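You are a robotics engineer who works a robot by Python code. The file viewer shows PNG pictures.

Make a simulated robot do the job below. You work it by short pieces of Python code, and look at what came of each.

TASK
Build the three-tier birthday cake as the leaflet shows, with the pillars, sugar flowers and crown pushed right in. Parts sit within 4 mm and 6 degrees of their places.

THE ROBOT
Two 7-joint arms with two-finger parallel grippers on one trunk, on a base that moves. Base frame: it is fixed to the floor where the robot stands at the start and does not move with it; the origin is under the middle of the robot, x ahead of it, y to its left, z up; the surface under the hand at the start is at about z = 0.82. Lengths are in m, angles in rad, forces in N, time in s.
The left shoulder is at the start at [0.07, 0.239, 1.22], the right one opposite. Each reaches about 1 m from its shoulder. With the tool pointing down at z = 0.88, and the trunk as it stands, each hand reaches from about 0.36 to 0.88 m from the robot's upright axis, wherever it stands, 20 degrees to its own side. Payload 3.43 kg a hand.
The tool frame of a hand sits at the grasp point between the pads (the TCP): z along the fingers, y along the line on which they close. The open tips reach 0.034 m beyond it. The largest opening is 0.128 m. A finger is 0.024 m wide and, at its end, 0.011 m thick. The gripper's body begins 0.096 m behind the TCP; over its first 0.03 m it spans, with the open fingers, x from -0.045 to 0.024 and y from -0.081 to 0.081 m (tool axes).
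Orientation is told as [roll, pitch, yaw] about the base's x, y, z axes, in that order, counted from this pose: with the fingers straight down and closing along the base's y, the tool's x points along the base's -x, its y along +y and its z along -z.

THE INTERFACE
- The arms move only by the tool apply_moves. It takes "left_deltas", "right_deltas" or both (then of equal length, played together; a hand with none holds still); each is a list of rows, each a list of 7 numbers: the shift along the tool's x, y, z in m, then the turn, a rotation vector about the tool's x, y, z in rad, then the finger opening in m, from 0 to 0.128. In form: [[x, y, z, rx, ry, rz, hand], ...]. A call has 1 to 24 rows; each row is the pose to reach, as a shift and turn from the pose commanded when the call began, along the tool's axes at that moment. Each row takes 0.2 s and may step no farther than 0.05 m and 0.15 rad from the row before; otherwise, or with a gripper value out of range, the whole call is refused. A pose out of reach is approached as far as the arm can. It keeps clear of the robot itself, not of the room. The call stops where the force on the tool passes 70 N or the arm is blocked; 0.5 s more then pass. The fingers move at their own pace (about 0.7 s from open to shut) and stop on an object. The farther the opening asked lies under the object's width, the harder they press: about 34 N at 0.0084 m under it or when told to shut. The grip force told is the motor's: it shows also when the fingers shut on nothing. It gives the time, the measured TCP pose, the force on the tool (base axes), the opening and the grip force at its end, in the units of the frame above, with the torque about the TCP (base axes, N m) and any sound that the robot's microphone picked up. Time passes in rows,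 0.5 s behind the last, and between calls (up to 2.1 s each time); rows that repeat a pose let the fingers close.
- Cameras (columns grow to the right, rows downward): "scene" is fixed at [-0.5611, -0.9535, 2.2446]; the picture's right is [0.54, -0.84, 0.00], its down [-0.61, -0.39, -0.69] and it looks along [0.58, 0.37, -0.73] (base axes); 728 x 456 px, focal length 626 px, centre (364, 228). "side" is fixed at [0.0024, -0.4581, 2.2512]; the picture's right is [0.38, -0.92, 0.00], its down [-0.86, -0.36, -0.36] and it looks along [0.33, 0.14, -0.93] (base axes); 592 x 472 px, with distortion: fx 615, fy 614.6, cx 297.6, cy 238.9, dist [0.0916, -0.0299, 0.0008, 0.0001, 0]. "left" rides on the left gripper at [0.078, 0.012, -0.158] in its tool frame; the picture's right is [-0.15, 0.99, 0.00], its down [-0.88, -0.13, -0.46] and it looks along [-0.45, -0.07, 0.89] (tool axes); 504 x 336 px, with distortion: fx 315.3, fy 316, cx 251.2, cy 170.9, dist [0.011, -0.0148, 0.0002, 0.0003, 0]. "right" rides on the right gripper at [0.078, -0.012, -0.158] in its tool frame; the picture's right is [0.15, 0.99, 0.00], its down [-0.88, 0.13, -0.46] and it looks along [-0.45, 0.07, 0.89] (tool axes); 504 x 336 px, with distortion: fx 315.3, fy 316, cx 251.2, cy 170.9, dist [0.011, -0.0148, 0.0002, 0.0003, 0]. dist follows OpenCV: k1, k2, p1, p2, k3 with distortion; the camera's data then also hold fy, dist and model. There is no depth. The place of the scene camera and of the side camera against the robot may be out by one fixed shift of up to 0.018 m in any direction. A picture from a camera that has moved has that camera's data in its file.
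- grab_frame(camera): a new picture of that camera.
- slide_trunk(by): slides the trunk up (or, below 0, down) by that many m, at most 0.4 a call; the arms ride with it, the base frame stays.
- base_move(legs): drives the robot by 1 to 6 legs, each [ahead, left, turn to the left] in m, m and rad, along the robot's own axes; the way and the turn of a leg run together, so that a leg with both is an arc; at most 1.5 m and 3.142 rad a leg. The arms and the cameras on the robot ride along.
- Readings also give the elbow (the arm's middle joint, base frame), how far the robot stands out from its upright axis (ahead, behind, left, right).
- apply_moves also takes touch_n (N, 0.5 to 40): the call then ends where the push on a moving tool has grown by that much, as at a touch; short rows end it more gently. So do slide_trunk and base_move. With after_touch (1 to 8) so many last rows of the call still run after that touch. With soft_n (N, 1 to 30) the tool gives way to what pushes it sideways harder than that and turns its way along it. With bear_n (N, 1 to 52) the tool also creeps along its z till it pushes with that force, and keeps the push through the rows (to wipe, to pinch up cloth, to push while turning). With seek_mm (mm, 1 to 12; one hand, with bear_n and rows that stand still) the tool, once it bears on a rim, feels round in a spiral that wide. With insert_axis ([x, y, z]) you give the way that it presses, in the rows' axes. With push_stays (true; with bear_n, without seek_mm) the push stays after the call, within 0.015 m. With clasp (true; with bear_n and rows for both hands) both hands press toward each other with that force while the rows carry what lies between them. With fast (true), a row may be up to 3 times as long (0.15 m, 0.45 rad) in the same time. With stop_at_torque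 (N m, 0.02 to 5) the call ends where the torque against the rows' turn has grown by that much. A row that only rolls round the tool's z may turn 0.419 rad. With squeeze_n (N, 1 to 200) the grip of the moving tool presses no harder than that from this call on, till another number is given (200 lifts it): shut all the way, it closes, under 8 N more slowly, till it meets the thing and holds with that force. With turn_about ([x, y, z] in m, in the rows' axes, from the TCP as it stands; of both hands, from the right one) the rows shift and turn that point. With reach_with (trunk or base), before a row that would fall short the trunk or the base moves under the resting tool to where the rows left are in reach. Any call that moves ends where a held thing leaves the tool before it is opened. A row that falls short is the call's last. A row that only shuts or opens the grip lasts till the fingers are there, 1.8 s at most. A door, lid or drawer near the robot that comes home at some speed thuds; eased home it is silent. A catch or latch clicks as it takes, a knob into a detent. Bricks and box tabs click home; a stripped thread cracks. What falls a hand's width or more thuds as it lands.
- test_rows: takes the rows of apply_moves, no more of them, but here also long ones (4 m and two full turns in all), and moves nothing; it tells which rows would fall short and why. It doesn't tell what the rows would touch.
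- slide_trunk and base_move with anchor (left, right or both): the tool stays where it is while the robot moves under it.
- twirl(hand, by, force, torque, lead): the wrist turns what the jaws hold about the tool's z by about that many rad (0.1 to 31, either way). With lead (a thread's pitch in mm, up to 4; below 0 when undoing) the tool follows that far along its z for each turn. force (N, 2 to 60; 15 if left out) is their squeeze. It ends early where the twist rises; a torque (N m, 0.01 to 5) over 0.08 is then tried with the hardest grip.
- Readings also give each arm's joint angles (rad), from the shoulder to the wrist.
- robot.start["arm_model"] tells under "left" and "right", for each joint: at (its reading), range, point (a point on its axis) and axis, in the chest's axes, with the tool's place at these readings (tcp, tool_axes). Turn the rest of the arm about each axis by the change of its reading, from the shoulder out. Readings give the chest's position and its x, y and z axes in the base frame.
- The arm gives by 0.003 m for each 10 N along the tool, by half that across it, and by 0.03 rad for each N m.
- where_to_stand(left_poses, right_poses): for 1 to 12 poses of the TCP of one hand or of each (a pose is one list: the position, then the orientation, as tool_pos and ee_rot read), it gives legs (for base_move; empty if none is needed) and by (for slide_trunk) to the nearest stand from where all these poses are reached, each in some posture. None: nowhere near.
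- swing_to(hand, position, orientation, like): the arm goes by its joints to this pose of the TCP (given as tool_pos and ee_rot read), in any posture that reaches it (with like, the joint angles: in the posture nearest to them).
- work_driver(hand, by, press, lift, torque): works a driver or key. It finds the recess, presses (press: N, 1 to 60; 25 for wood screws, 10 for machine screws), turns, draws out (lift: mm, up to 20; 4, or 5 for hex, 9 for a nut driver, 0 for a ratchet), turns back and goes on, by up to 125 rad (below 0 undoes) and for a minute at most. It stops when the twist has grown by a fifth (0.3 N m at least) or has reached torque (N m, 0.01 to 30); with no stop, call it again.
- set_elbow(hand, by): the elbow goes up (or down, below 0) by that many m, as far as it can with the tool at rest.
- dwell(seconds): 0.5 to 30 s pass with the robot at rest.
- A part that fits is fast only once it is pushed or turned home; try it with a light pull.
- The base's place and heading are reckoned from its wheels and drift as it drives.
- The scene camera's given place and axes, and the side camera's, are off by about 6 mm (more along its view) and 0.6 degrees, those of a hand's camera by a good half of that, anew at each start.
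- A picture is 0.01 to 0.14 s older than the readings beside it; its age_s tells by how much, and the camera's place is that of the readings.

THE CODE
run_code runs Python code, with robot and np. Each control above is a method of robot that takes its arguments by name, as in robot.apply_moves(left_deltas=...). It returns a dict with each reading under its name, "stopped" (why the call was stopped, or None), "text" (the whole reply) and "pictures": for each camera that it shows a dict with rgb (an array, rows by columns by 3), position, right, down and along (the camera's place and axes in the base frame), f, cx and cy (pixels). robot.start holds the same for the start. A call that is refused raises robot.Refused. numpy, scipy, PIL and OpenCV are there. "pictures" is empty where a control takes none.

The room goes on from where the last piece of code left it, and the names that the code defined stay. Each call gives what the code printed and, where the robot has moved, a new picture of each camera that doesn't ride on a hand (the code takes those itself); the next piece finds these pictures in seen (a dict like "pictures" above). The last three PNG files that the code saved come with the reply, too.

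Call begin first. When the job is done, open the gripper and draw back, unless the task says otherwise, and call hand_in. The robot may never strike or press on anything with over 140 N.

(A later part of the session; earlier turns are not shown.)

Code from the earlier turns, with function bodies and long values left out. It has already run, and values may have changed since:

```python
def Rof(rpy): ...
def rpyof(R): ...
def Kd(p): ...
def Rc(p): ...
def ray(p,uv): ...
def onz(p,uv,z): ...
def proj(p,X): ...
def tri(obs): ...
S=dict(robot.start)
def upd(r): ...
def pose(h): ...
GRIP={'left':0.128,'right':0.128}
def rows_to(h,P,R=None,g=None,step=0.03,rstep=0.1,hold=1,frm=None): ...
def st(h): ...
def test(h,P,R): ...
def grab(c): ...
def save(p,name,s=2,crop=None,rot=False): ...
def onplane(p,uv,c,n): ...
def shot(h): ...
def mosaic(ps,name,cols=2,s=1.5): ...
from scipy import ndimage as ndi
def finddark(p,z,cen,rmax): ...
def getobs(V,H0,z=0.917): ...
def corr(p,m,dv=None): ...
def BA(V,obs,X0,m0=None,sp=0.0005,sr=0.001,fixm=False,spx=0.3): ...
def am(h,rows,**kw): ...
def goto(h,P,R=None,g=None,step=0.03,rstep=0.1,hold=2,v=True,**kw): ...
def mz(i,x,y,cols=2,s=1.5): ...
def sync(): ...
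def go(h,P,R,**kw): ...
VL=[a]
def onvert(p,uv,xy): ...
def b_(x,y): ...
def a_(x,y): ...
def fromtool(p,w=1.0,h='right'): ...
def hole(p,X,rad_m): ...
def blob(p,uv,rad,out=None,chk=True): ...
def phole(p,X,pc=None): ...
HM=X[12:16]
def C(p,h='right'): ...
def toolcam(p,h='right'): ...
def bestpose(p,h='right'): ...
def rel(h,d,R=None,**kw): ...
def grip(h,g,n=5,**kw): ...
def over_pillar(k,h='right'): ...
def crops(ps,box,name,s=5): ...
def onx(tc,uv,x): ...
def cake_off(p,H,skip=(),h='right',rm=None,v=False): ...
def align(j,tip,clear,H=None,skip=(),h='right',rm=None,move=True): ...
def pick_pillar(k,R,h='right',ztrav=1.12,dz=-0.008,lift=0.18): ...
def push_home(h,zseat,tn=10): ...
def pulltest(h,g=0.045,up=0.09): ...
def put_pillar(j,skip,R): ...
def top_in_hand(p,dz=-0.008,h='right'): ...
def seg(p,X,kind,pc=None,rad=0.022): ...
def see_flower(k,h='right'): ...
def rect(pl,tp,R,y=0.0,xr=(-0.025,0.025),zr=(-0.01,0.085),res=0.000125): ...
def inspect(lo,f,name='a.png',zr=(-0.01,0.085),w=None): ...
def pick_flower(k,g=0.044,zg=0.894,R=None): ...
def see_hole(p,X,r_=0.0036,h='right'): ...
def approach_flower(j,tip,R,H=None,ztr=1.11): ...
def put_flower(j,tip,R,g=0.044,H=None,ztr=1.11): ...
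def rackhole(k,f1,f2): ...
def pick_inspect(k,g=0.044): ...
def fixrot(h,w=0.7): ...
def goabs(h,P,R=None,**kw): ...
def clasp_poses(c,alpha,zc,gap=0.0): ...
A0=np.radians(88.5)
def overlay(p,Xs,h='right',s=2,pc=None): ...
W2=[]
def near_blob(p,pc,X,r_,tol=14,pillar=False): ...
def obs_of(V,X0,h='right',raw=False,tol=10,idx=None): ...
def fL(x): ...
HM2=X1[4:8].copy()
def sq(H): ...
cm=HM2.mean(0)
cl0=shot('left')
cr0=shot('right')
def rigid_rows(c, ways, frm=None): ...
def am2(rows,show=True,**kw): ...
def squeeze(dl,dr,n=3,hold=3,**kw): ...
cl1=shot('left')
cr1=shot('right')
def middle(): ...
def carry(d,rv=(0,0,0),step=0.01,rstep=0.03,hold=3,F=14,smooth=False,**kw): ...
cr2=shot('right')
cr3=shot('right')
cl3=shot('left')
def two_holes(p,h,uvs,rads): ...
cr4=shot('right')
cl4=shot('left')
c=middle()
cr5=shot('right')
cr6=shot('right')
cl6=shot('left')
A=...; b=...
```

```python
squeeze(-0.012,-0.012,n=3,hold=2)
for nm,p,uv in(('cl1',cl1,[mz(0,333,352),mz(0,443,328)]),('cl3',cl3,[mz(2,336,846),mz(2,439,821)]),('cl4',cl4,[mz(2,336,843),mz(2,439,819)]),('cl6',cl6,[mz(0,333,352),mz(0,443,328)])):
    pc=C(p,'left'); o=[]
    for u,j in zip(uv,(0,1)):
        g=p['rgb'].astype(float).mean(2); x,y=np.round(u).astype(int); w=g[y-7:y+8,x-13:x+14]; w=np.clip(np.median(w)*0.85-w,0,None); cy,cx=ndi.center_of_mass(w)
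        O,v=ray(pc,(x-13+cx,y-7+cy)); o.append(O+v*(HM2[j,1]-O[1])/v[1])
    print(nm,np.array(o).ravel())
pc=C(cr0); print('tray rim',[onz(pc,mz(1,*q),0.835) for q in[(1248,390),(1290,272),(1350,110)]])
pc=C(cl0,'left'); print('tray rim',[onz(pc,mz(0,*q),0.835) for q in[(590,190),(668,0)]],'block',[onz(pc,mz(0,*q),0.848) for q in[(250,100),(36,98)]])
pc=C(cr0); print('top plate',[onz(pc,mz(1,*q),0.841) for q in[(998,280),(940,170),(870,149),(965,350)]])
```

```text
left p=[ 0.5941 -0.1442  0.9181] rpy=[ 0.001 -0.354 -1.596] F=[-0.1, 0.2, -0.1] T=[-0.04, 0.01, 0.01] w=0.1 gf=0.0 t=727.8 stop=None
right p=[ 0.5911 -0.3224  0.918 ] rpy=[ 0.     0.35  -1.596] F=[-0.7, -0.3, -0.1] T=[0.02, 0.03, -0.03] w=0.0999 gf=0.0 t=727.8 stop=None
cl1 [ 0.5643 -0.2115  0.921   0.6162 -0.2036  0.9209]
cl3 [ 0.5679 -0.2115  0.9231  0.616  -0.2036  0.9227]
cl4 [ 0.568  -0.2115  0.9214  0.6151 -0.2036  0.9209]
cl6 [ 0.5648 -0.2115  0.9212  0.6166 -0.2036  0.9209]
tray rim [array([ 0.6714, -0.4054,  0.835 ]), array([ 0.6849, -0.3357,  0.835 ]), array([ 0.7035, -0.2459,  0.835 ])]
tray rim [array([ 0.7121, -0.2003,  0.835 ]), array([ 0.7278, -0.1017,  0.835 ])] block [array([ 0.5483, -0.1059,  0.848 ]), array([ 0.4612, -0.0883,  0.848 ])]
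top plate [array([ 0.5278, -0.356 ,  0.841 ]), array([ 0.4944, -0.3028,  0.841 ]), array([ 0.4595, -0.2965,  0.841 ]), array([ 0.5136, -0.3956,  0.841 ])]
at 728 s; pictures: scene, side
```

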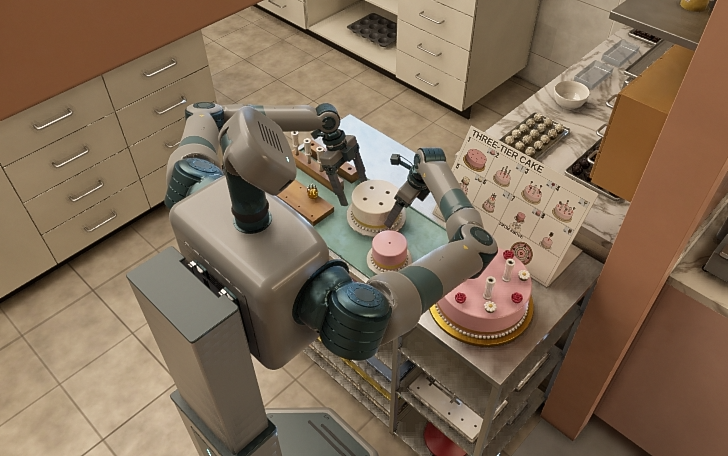

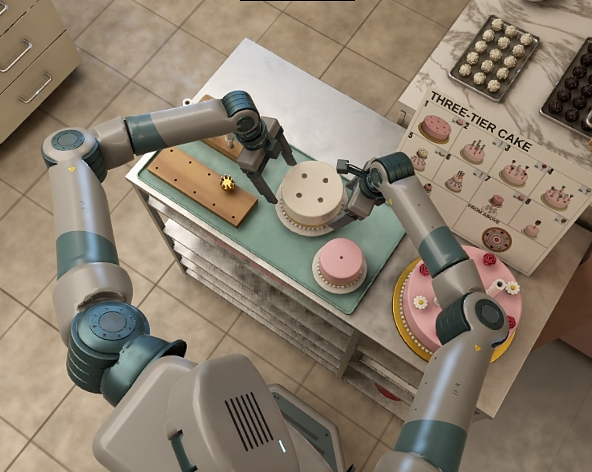

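```python
TAU=0.10; WO=0.08; RM=0.091
l,r=clasp_poses(cm,A0,0.880,0.008); goabs('right',*r,g=WO,step=0.01,rstep=0.05); goabs('left',*l,g=WO,step=0.01,rstep=0.05)
l,r=clasp_poses(cm,A0,0.850,0.008); goabs('right',*r,step=0.006); goabs('left',*l,step=0.006)
a,b=shot('left'),shot('right'); 
ang=np.linspace(0,2*np.pi,24,endpoint=False); rim=np.c_[cm[0]+0.091*np.cos(ang),cm[1]+0.091*np.sin(ang),np.full(24,0.841)]
mosaic([overlay(a,rim,'left',1.5),overlay(b,rim,'right',1.5)],'m.png',2,1)
print(st('left'));print(st('right'))
```

```text
left p=[ 0.5969 -0.1267  0.8833] rpy=[-0.002 -0.1   -1.594] F=[0.1, 0.2, 0.2] T=[0.03, 0.02, 0.01] w=0.0802 gf=0.0 t=735.8 stop=None
right p=[ 0.59   -0.3373  0.8814] rpy=[ 0.001  0.1   -1.594] F=[-0.1, -0.3, 0.3] T=[-0.02, 0.01, 0.0] w=0.0798 gf=0.0 t=735.8 stop=None
at 736 s; pictures: scene, side, m.png
```

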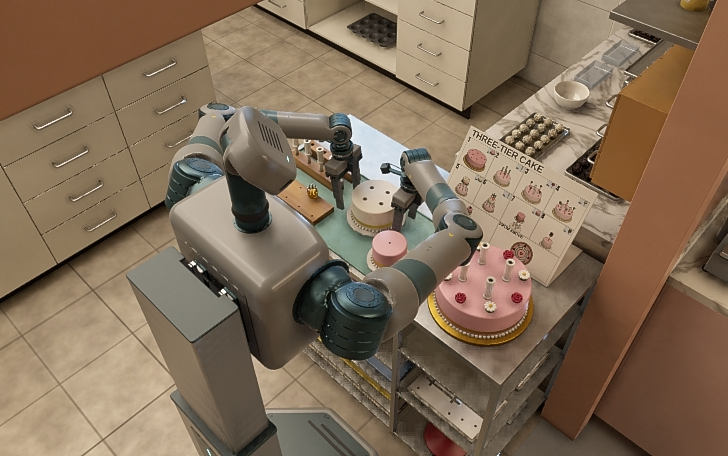

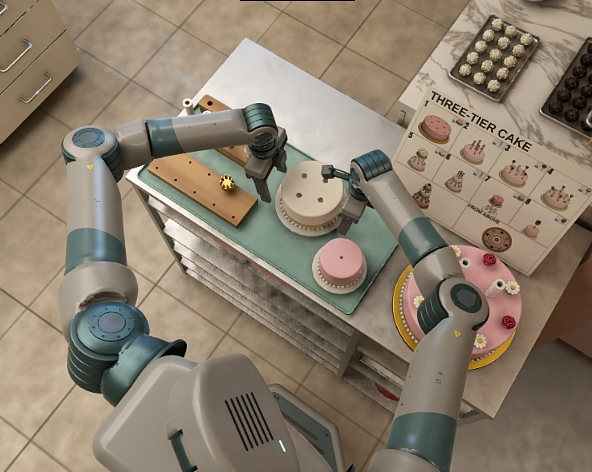

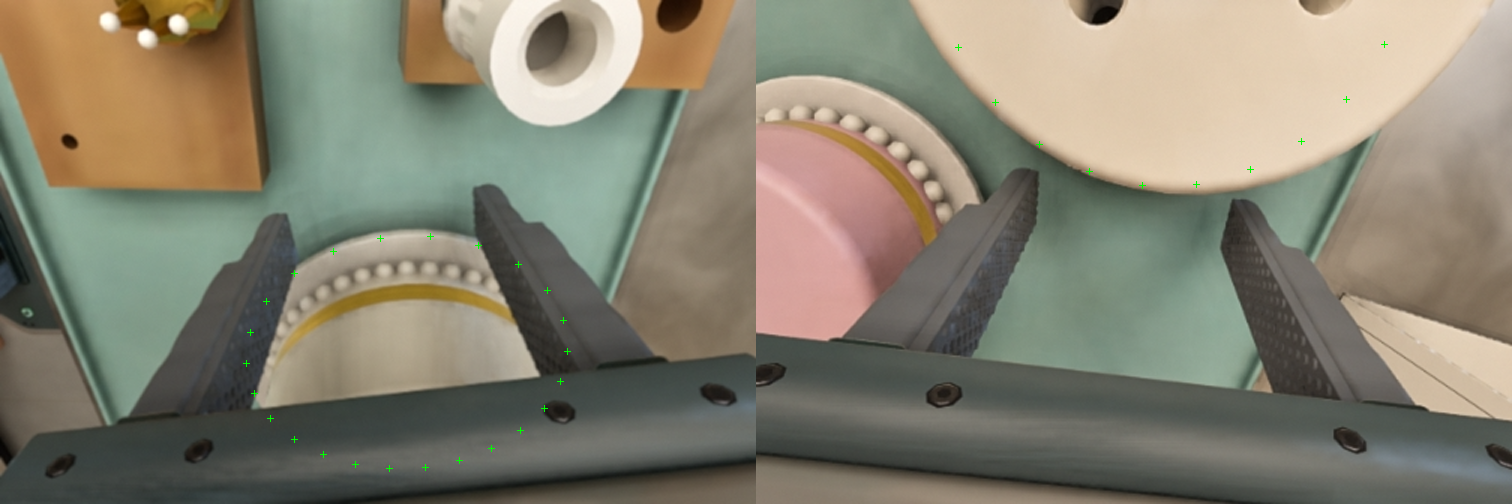

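```python
ZT={}
for h in('right','left'):
    r=rel(h,[0,0,-0.028],step=0.0015,touch_n=2.5); print(st(h)[:140]); ZT[h]=pose(h)[0][2]
    rel(h,[0,0,0.002])
print(st('left')[:140]);print(st('right')[:140])
squeeze(0.003,0.003,n=3)
for i in range(7):
    squeeze(0.0012,0.0012,n=2,show=False); print(pose('left')[0],pose('right')[0],S['left_ft_force'],S['right_ft_force'])
    if S['left_ft_force'][1]>2 and S['right_ft_force'][1]<-2: break
cl1=shot('left'); cr1=shot('right'); mosaic([overlay(cl1,rim,'left',1.5),overlay(cr1,HM2,'right',1.5)],'m.png',2,1)
```

```text
>> stopped in row 17 (right hand): the force on the tool changed by as much as was asked; the commanded pose now lies on the row's line, as far along as the tool got
right p=[ 0.5905 -0.337   0.8596] rpy=[ 0.001  0.1   -1.594] F=[1.0, 0.0, 1.4] T=[-0.03, 0.08, -0.01] w=0.0798 gf=0.0 t=739.8 stop=stopped i
  >> stopped in row 18 (left hand): the force on the tool changed by as much as was asked; the commanded pose now lies on the row's line, as far along as the tool got
left p=[ 0.598  -0.1289  0.8575] rpy=[ 0.    -0.1   -1.594] F=[0.1, -0.1, 1.7] T=[-0.02, -0.03, -0.04] w=0.0801 gf=0.0 t=744.6 stop=stopped 
left p=[ 0.598  -0.1281  0.8604] rpy=[-0.002 -0.1   -1.594] F=[-0.8, 0.0, -0.2] T=[0.02, 0.02, 0.01] w=0.0802 gf=0.1 t=745.3 stop=None
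right p=[ 0.5906 -0.3369  0.861 ] rpy=[ 0.001  0.1   -1.594] F=[0.0, 0.8, 0.2] T=[-0.02, -0.02, -0.03] w=0.0798 gf=0.1 t=745.3 stop=None
left p=[ 0.5973 -0.1308  0.8602] rpy=[-0.002 -0.1   -1.594] F=[0.7, -0.1, -0.4] T=[-0.01, 0.03, 0.01] w=0.0802 gf=0.1 t=746.6 stop=None
right p=[ 0.591  -0.3348  0.8616] rpy=[ 0.001  0.1   -1.594] F=[0.3, 0.4, -0.3] T=[0.0, 0.0, 0.0] w=0.0798 gf=0.0 t=746.6 stop=None
[ 0.5966 -0.1319  0.8608] [ 0.5903 -0.3328  0.8618] [0.0, 0.3, 1.0] [0.7, 0.1, 0.0]
[ 0.5966 -0.1332  0.8613] [ 0.5901 -0.3312  0.8603] [0.2, 0.9, 0.7] [-1.0, 0.3, 0.6]
[ 0.5965 -0.1344  0.8604] [ 0.5909 -0.331   0.8607] [-0.6, -0.2, 0.5] [0.2, 0.2, 0.9]
[ 0.5977 -0.1365  0.862 ] [ 0.592  -0.3293  0.8617] [-0.1, 0.6, 1.0] [0.7, -0.9, -0.9]
[ 0.5971 -0.1364  0.8619] [ 0.592  -0.329   0.8618] [0.0, 0.0, -0.5] [0.5, -3.8, -0.5]
[ 0.5966 -0.1377  0.8603] [ 0.5906 -0.3303  0.8607] [-0.1, 0.6, -0.3] [0.8, -4.5, 1.1]
[ 0.5959 -0.1386  0.8618] [ 0.5915 -0.3298  0.861 ] [-0.2, 2.1, -0.3] [-0.2, -6.7, 1.0]
at 754 s; pictures: scene, side, m.png
```

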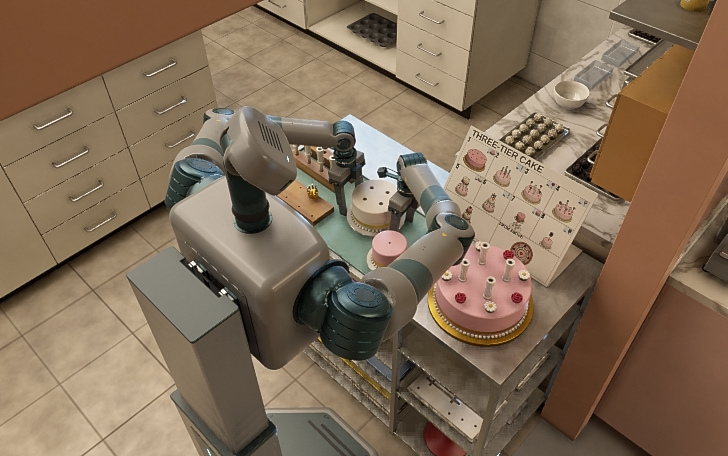

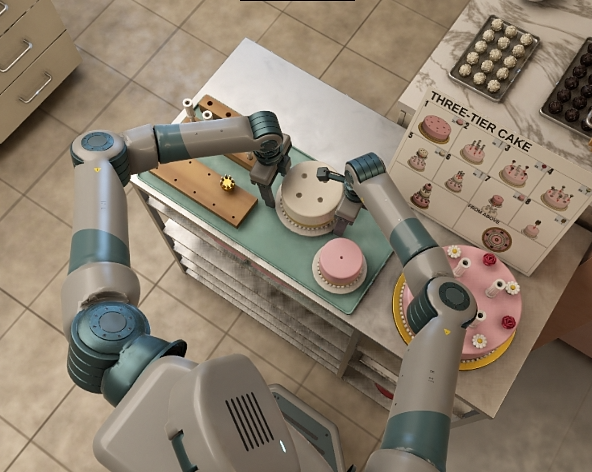

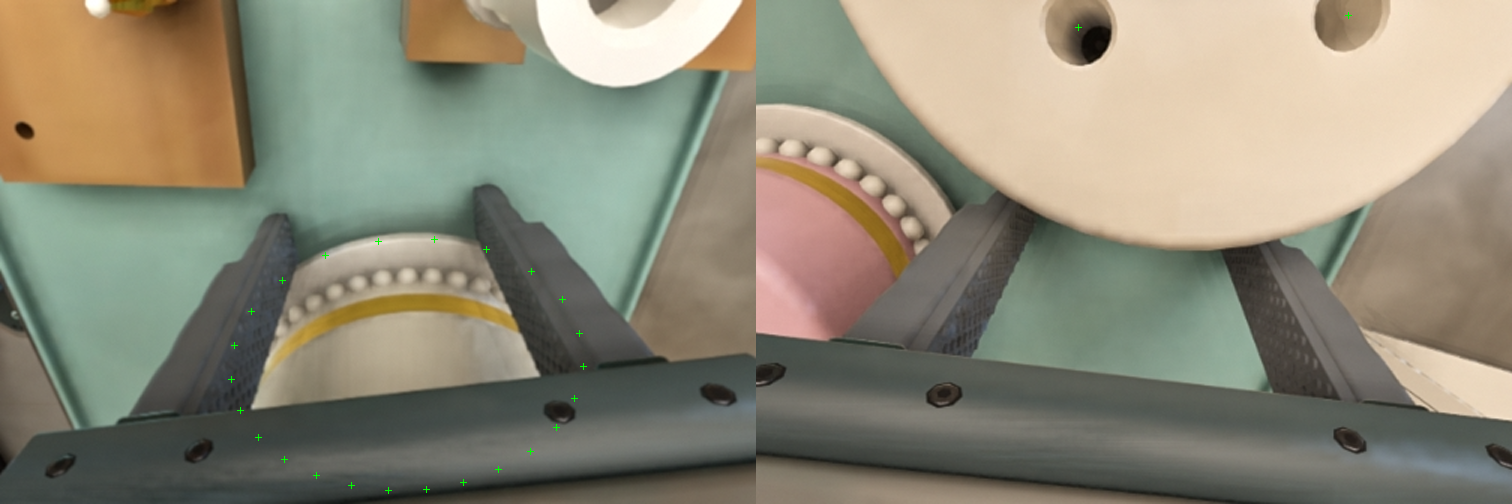

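```python
def dist(): return round(np.linalg.norm((pose('left')[0]-pose('right')[0])[:2]),4)
ims=[cr1]
for i in range(2):
    r=carry([0,0,0],hold=10,F=15); print(dist()); ims.append(shot('right'))
ims.append(shot('left'))
mosaic(ims,'m.png')
```

```text
left p=[ 0.5968 -0.1487  0.8622] rpy=[-0.002 -0.085 -1.591] F=[0.2, 11.2, 1.7] T=[0.24, -0.04, 0.03] w=0.0804 gf=0.5 t=756.9 stop=None
right p=[ 0.5926 -0.3178  0.862 ] rpy=[ 0.     0.083 -1.599] F=[-0.3, -11.2, 1.5] T=[-0.23, 0.05, -0.1] w=0.0798 gf=1.5 t=756.9 stop=None
0.1692
left p=[ 0.5961 -0.1538  0.8613] rpy=[-0.001 -0.082 -1.593] F=[1.1, 12.5, 3.0] T=[0.32, -0.06, 0.16] w=0.0804 gf=0.7 t=759.4 stop=None
right p=[ 0.5931 -0.3114  0.8606] rpy=[ 0.001  0.085 -1.602] F=[0.0, -11.8, 2.5] T=[-0.28, -0.05, -0.14] w=0.0797 gf=0.7 t=759.4 stop=None
0.1576
at 759 s; pictures: scene, side, m.png
```

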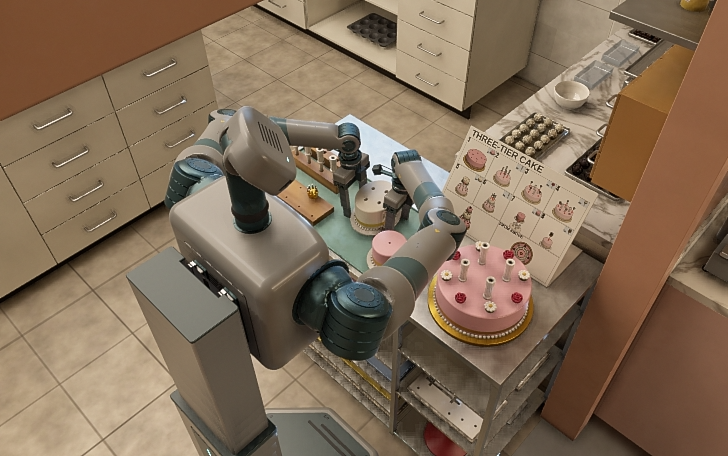

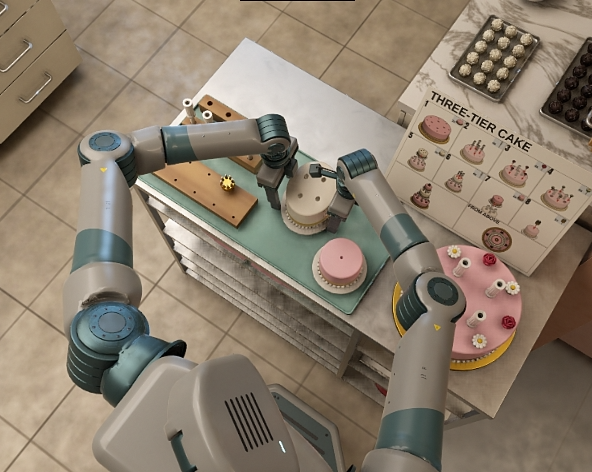

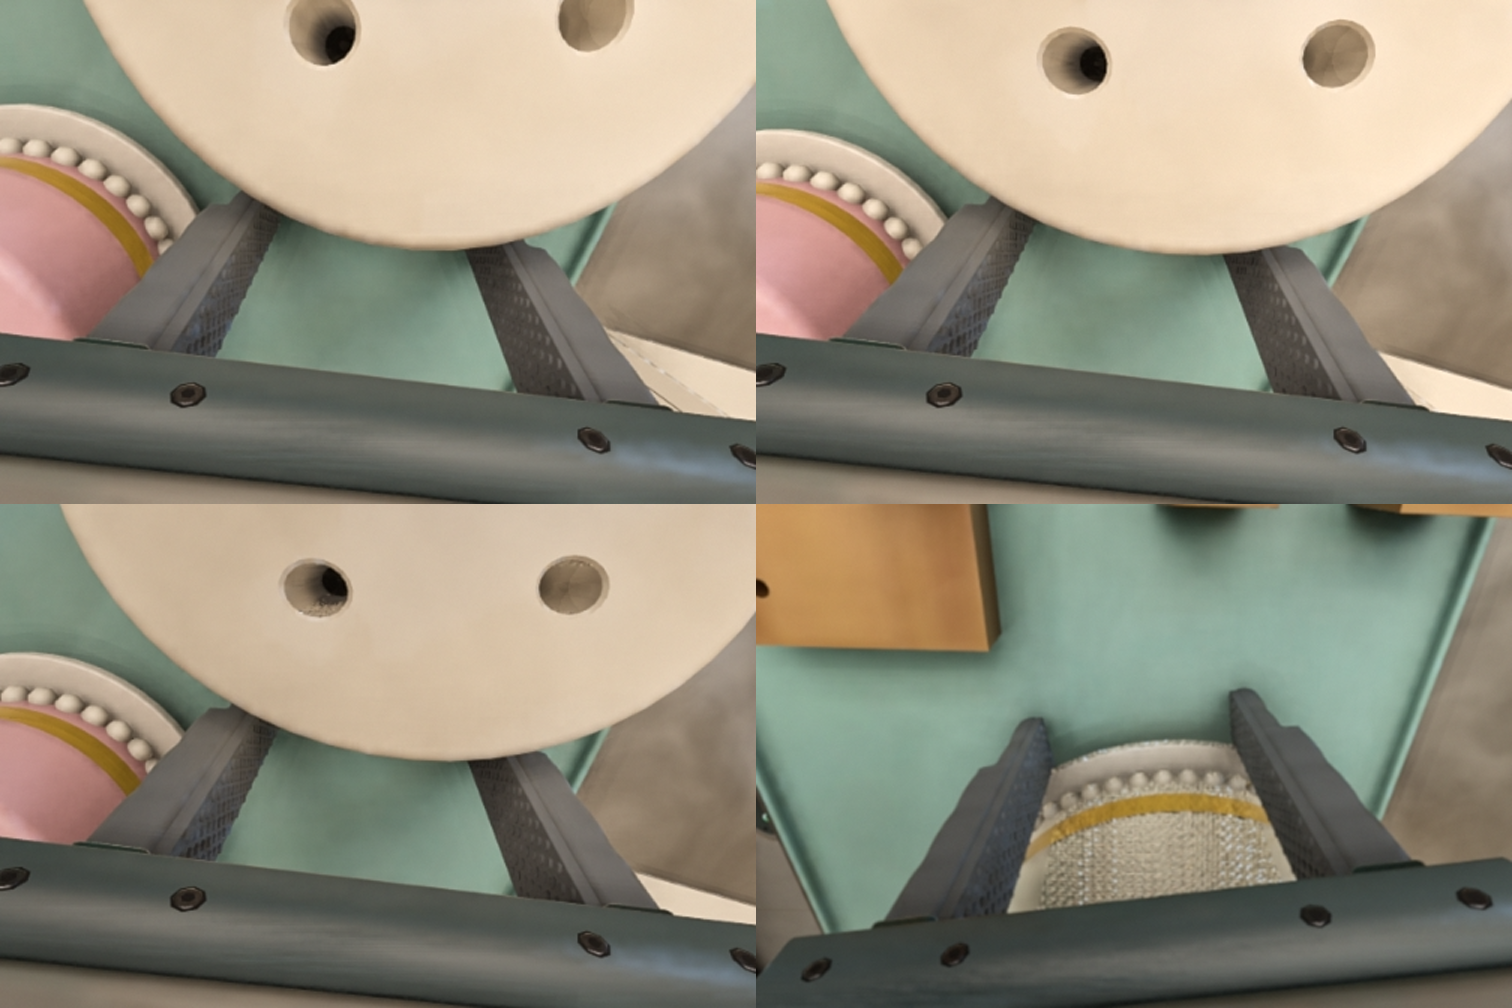

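```python
sync(); log=[]
for i in range(7):
    r=squeeze(-0.006,-0.006,n=2,hold=1,show=False); print(S['time'],dist(),S['left_ft_force'],S['right_ft_force'])
    if dist()>0.205: break
upd(robot.dwell(seconds=2)); a,b=shot('left'),shot('right')
mosaic([overlay(a,rim,'left',1.5),overlay(b,HM2,'right',1.5)],'m.png',2,1)
save(grab('side'),'a.png',6,(250,130,400,260))
```

```text
760.2 0.1598 [3.2, 3.1, 1.1] [1.0, -4.9, 1.1]
761.0 0.1703 [0.2, 1.8, -1.0] [1.6, -1.1, 0.9]
761.8 0.1807 [0.0, -0.1, 0.7] [0.8, -1.9, 0.5]
762.6 0.1934 [-0.1, -0.5, 0.4] [-0.4, -0.7, 0.2]
763.4 0.2072 [0.0, -0.4, 0.0] [-0.4, -0.1, -0.4]
at 765 s; pictures: scene, side, m.png, a.png
```

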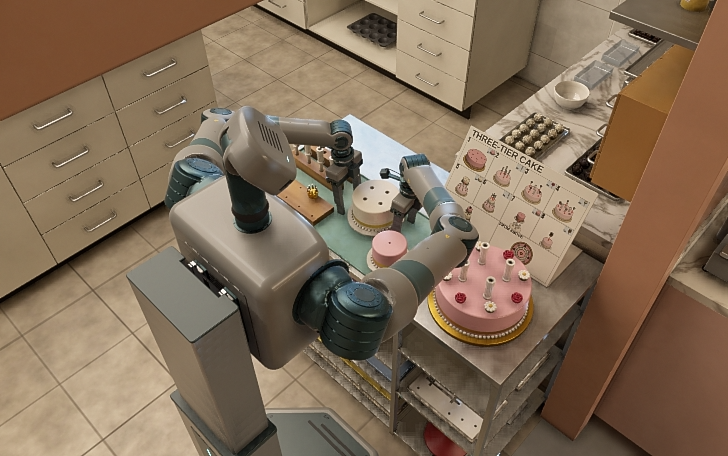

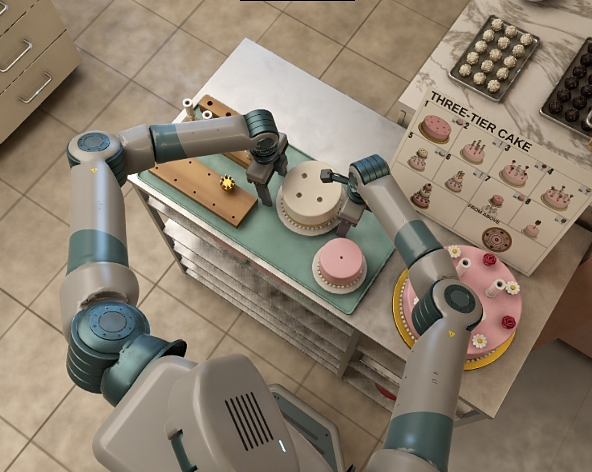

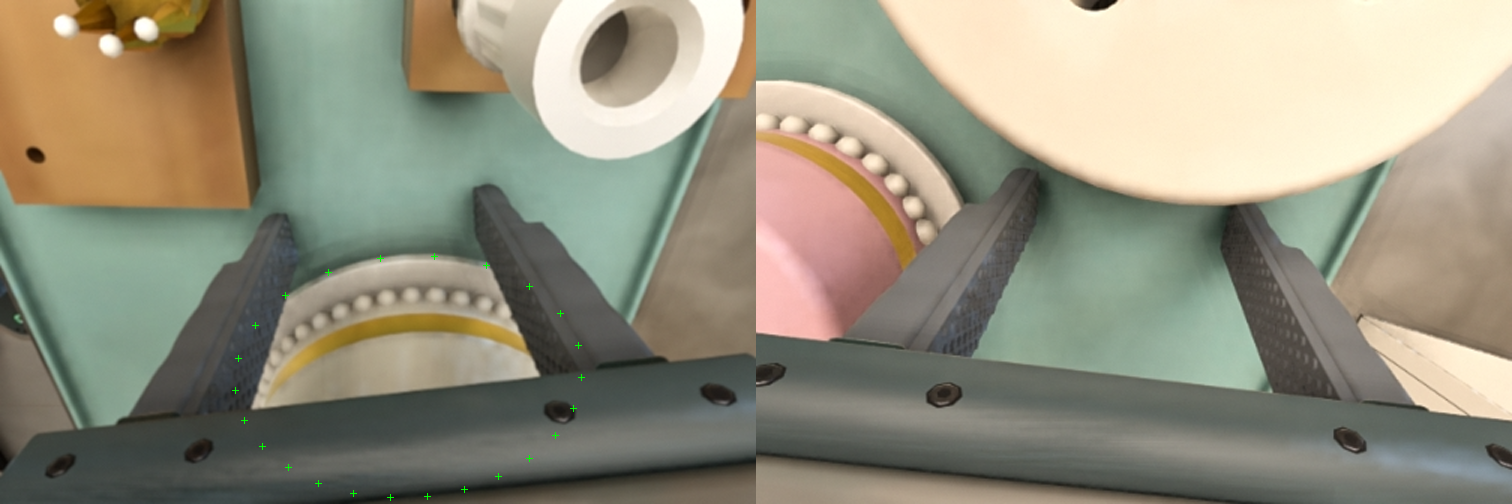

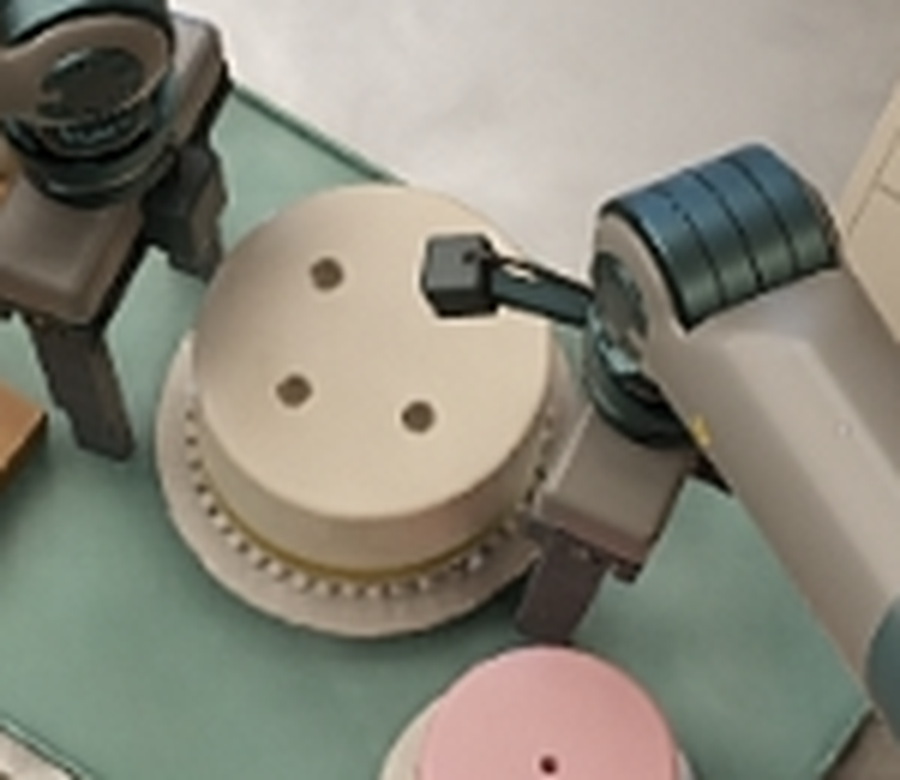

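```python
rel('left',[0,0.005,0.06],step=0.015); rel('right',[0,-0.005,0.06],step=0.015)
l,r=clasp_poses(cm,A0,0.99,0.03); goabs('left',*l)
goabs('right',[0.59,-0.315,1.0],Rof([0,0.25,-1.6])); goabs('right',[0.59,-0.285,1.02],Rof([0,0.25,-1.6]),hold=3); a=shot('right'); pc=C(a)
A=np.array([onz(pc,near_blob(a,pc,X,0.007,12),0.9225) for X in HM2]); print(A,[round(np.linalg.norm(A[i]-A[(i+1)%4]),5) for i in range(4)],sq(A))
for p in (W2[0],W2[1]):
    pc=C(p); B=np.array([onz(pc,near_blob(p,pc,X,0.007,12),0.9225) for X in HM2]); print([round(np.linalg.norm(B[i]-B[(i+1)%4]),5) for i in range(4)],sq(B))
save(a,'a.png',3)
```

```text
[[ 0.5656 -0.2116  0.9225]
 [ 0.617  -0.2035  0.9225]
 [ 0.6257 -0.2529  0.9225]
 [ 0.5739 -0.2614  0.9225]] [np.float64(0.05205), np.float64(0.05017), np.float64(0.05249), np.float64(0.05044)] (array([ 0.5956, -0.2324,  0.9225]), np.float64(54.417587033585654), np.float64(0.03627223623511465))
[np.float64(0.05222), np.float64(0.052), np.float64(0.05226), np.float64(0.05215)] (array([ 0.5932, -0.2337,  0.9225]), np.float64(53.912052418578284), np.float64(0.03688097721106012))
[np.float64(0.05196), np.float64(0.05231), np.float64(0.05197), np.float64(0.05215)] (array([ 0.5939, -0.2337,  0.9225]), np.float64(53.98065870767188), np.float64(0.036838733461834396))
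at 775 s; pictures: scene, side, a.png
```

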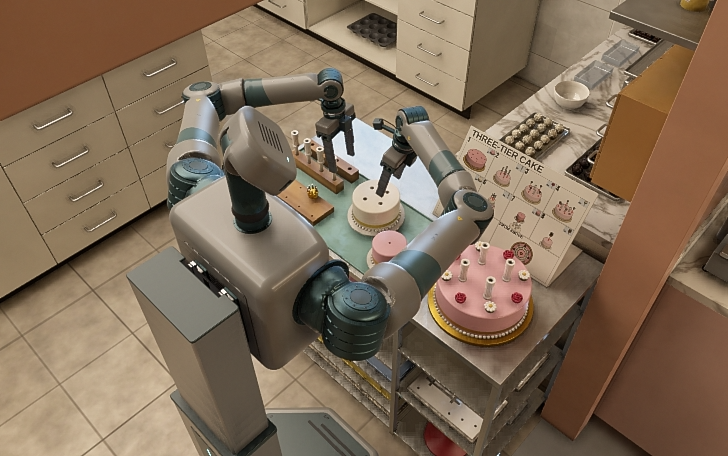

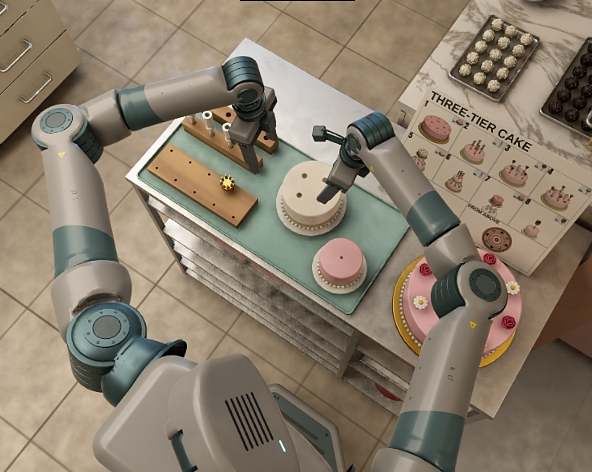

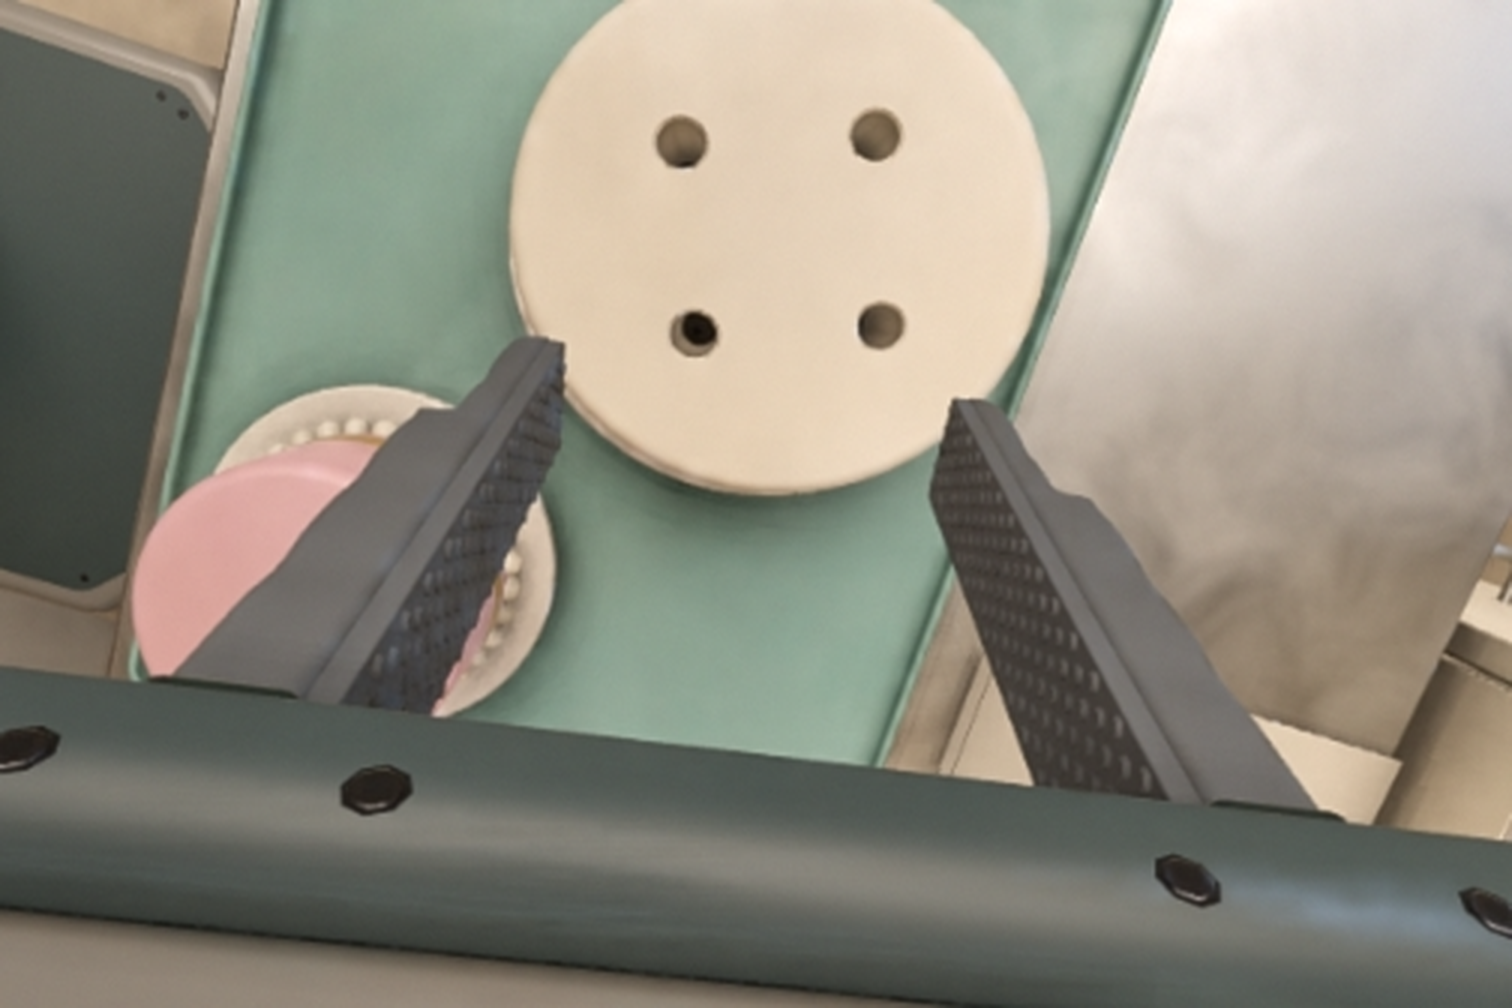

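```python
def measure_mid(z=0.9225,H=None):
    H=HM2 if H is None else H
    a=shot('right'); pc=C(a); A=np.array([onz(pc,near_blob(a,pc,X,0.007,12),z) for X in H]); print(S['time'],[round(float(np.linalg.norm(A[i]-A[(i+1)%4])),5) for i in range(4)],sq(A)); return A
for i in range(3):
    upd(robot.dwell(seconds=30)); A=measure_mid()
```

```text
804.8 [0.05217, 0.05032, 0.05251, 0.05026] (array([ 0.5956, -0.2323,  0.9225]), np.float64(54.4122370407356), np.float64(0.03628969473757654))
834.8 [0.05213, 0.05033, 0.05249, 0.05027] (array([ 0.5956, -0.2322,  0.9225]), np.float64(54.42440865829272), np.float64(0.03628493718821497))
864.8 [0.05212, 0.05031, 0.05246, 0.05033] (array([ 0.5956, -0.2323,  0.9225]), np.float64(54.453718778320386), np.float64(0.036285369016170826))
at 865 s; pictures: scene, side
```

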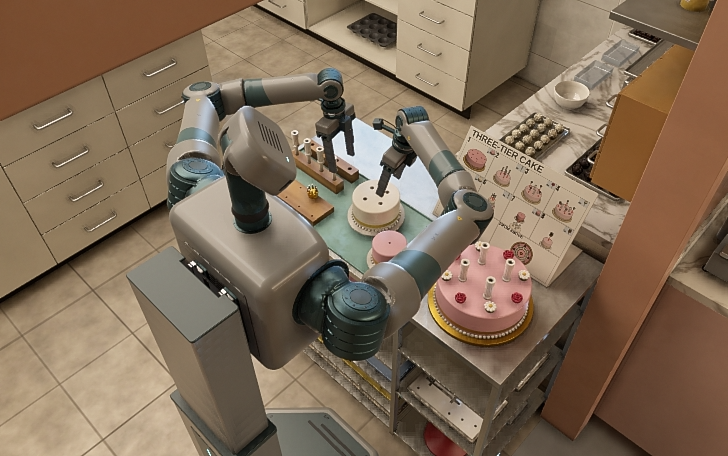

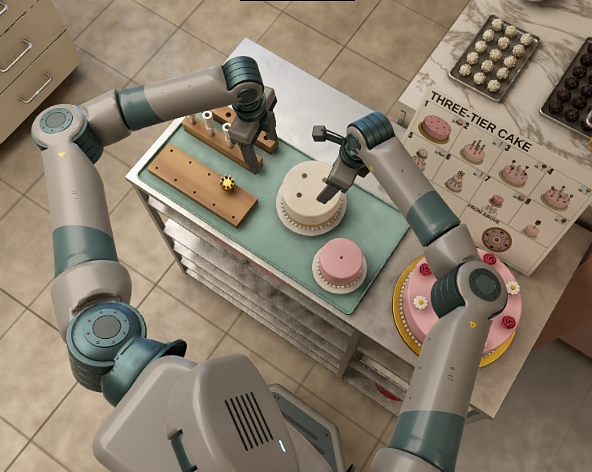

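```python
HM3=A.copy(); cm=HM3.mean(0)
p=C(VL[1],'left'); c0=HM.mean(0)
print([np.round(onvert(p,a_(*q),c0),4) for q in[(740,575),(740,590),(697,565),(672,520),(655,320)]])
for q,ang_ in[((197,685),53.5),((197,725),53.5),((181,695),53.5),((213,695),53.5),((186,720),53.5),((209,720),53.5),((627,617),-126.5),((627,650),-126.5),((612,622),-126.5),((642,622),-126.5),((403,655),143.5),((403,694),143.5)]:
    xy=c0[:2]+0.058*np.array([np.cos(np.radians(ang_)),np.sin(np.radians(ang_))]); print(q,np.round(onvert(p,a_(*q),xy),4))
save(VL[1],'a.png',12,(260,10,420,70),True)
crops([cl6],(290,100,400,200),'b.png',8)
```

```text
[array([-0.0937,  0.8401]), array([-0.0931,  0.8359]), array([-0.0811,  0.8447]), array([-0.0751,  0.8585]), array([-0.0773,  0.9193])]
(197, 685) [-0.0002  0.8341]
(197, 725) [-0.0003  0.8243]
(181, 695) [0.0037 0.8323]
(213, 695) [-0.0042  0.831 ]
(186, 720) [0.0024 0.826 ]
(209, 720) [-0.0032  0.825 ]
(627, 617) [-0.0002  0.8336]
(627, 650) [0.0008 0.8249]
(612, 622) [0.0042 0.833 ]
(642, 622) [-0.0043  0.8317]
(403, 655) [0.0001 0.8344]
(403, 694) [0.0005 0.826 ]
at 865 s; pictures: a.png, b.png
```

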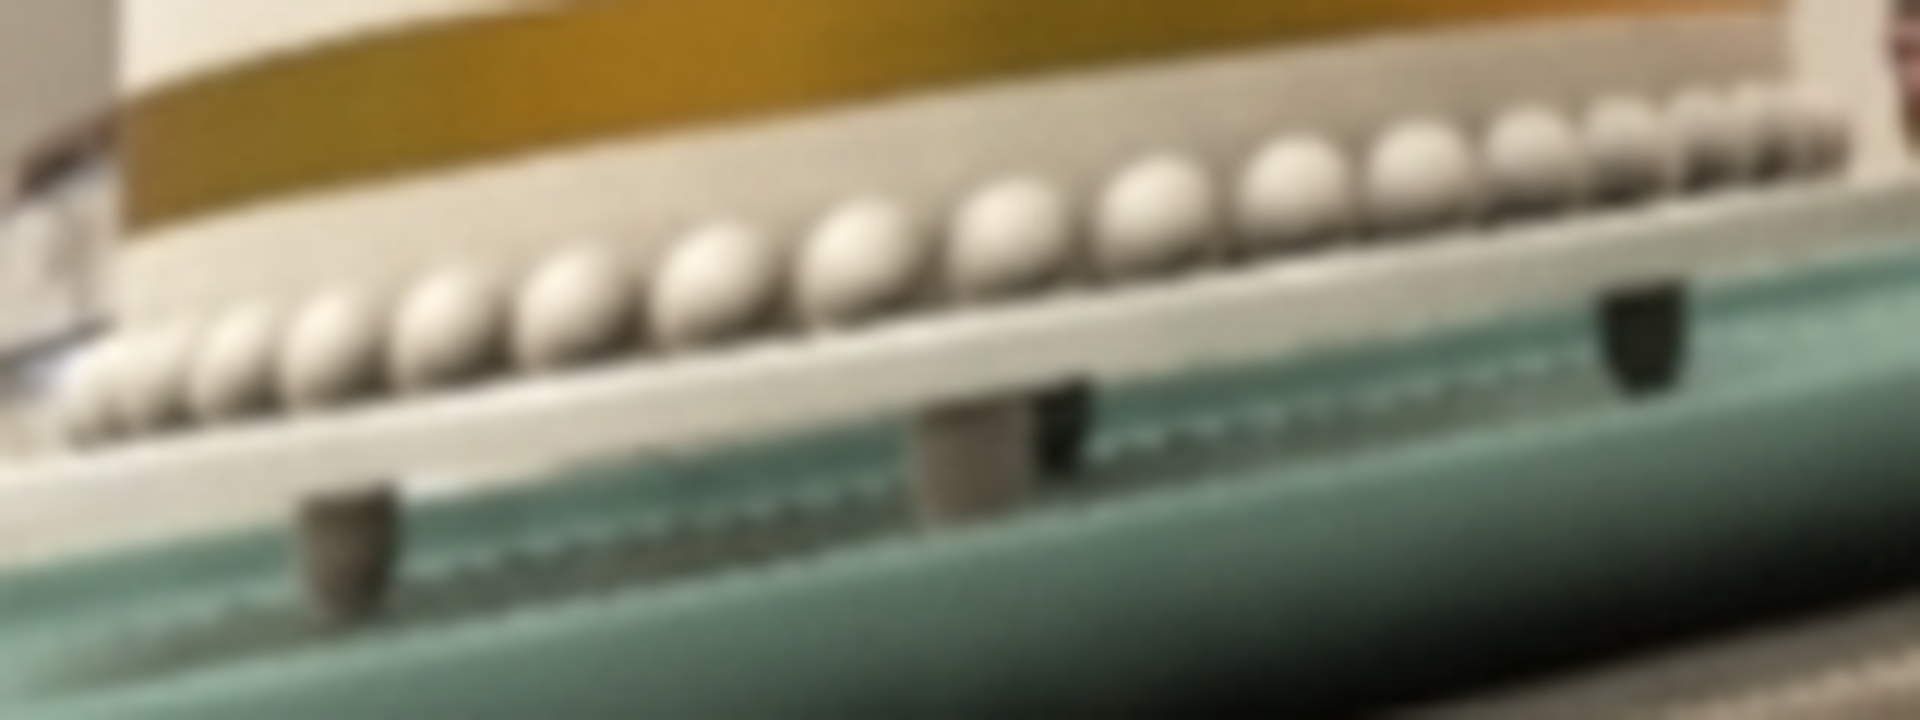

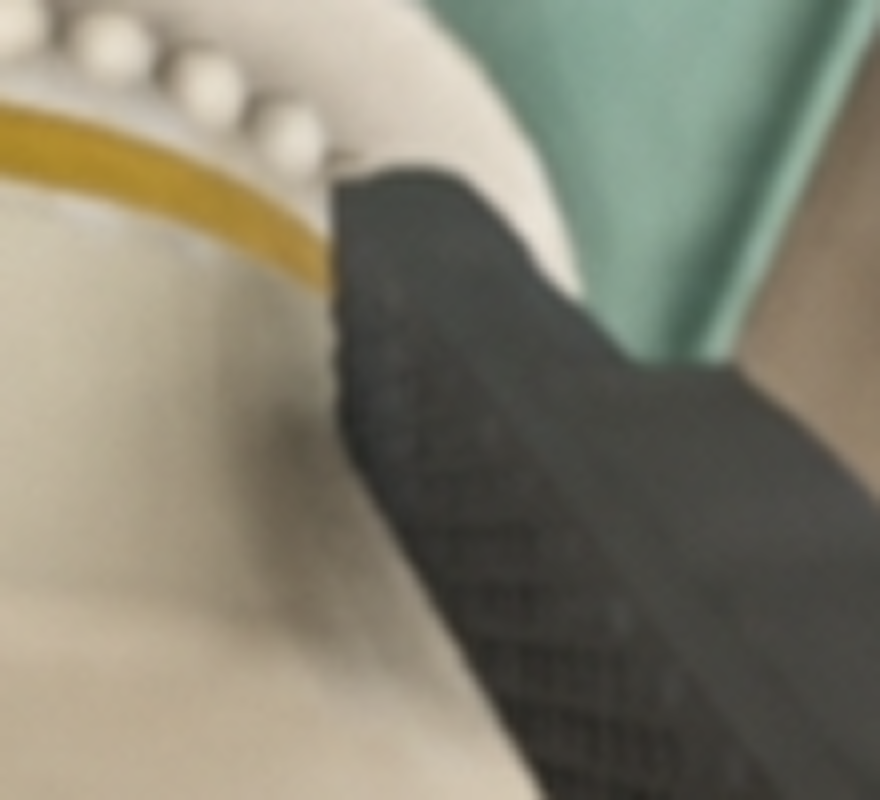

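```python
TAU=0.26; WO=0.08; RM=np.hypot(0.078,0.04)
l,r=clasp_poses(cm,A0,0.95,0.012); goabs('right',*r,step=0.015); goabs('left',*l,step=0.015)
l,r=clasp_poses(cm,A0,0.842,0.008); goabs('right',*r,step=0.01); goabs('left',*l,step=0.01)
for h in('right','left'):
    r=rel(h,[0,0,-0.02],step=0.001,touch_n=2.0); print(st(h)[:140]); ZT[h]=pose(h)[0][2]
    rel(h,[0,0,0.0013],hold=3)
def FF(): return f"t {S['time']} d {dist()} zL {pose('left')[0][2]} zR {pose('right')[0][2]} FL {S['left_ft_force']} FR {S['right_ft_force']}"
print(FF())
squeeze(0.004,0.004,n=3,show=False); print(FF())
for i in range(4):
    squeeze(0.002,0.002,n=2,hold=4,show=False); print(FF())
cl1=shot('left'); cr1=shot('right'); mosaic([cl1,overlay(cr1,HM3,'right',1)],'m.png',2,1.5)
```

```text
>> stopped in row 15 (right hand): the force on the tool changed by as much as was asked; the commanded pose now lies on the row's line, as far along as the tool got
right p=[ 0.5934 -0.3386  0.86  ] rpy=[-0.004  0.264 -1.602] F=[-0.1, 0.5, 0.7] T=[0.0, -0.06, 0.01] w=0.0802 gf=0.0 t=879.7 stop=stopped in
  >> stopped in row 16 (left hand): the force on the tool changed by as much as was asked; the commanded pose now lies on the row's line, as far along as the tool got
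left p=[ 0.6    -0.1259  0.8599] rpy=[ 0.    -0.262 -1.597] F=[-0.3, -0.2, 1.2] T=[-0.02, -0.03, -0.01] w=0.0804 gf=0.2 t=884.3 stop=stopped
t 885.1 d 0.2127 zL 0.8628 zR 0.8611 FL [-0.6, -0.4, 0.1] FR [-0.6, -1.1, -0.8]
t 886.4 d 0.2063 zL 0.8617 zR 0.8609 FL [0.0, 0.3, 0.3] FR [0.3, 0.2, 1.0]
t 887.7 d 0.2008 zL 0.8607 zR 0.8617 FL [0.3, 0.5, -0.8] FR [0.8, -0.8, 0.1]
t 889.0 d 0.1951 zL 0.8609 zR 0.8613 FL [-0.7, 0.1, 0.6] FR [0.5, -0.1, 0.1]
t 890.3 d 0.1942 zL 0.8618 zR 0.859 FL [-0.6, 1.9, 0.6] FR [-1.7, -2.3, 0.8]
t 891.6 d 0.191 zL 0.8617 zR 0.8607 FL [-0.2, 1.7, -0.1] FR [0.2, -2.0, 0.0]
at 892 s; pictures: scene, side, m.png
```

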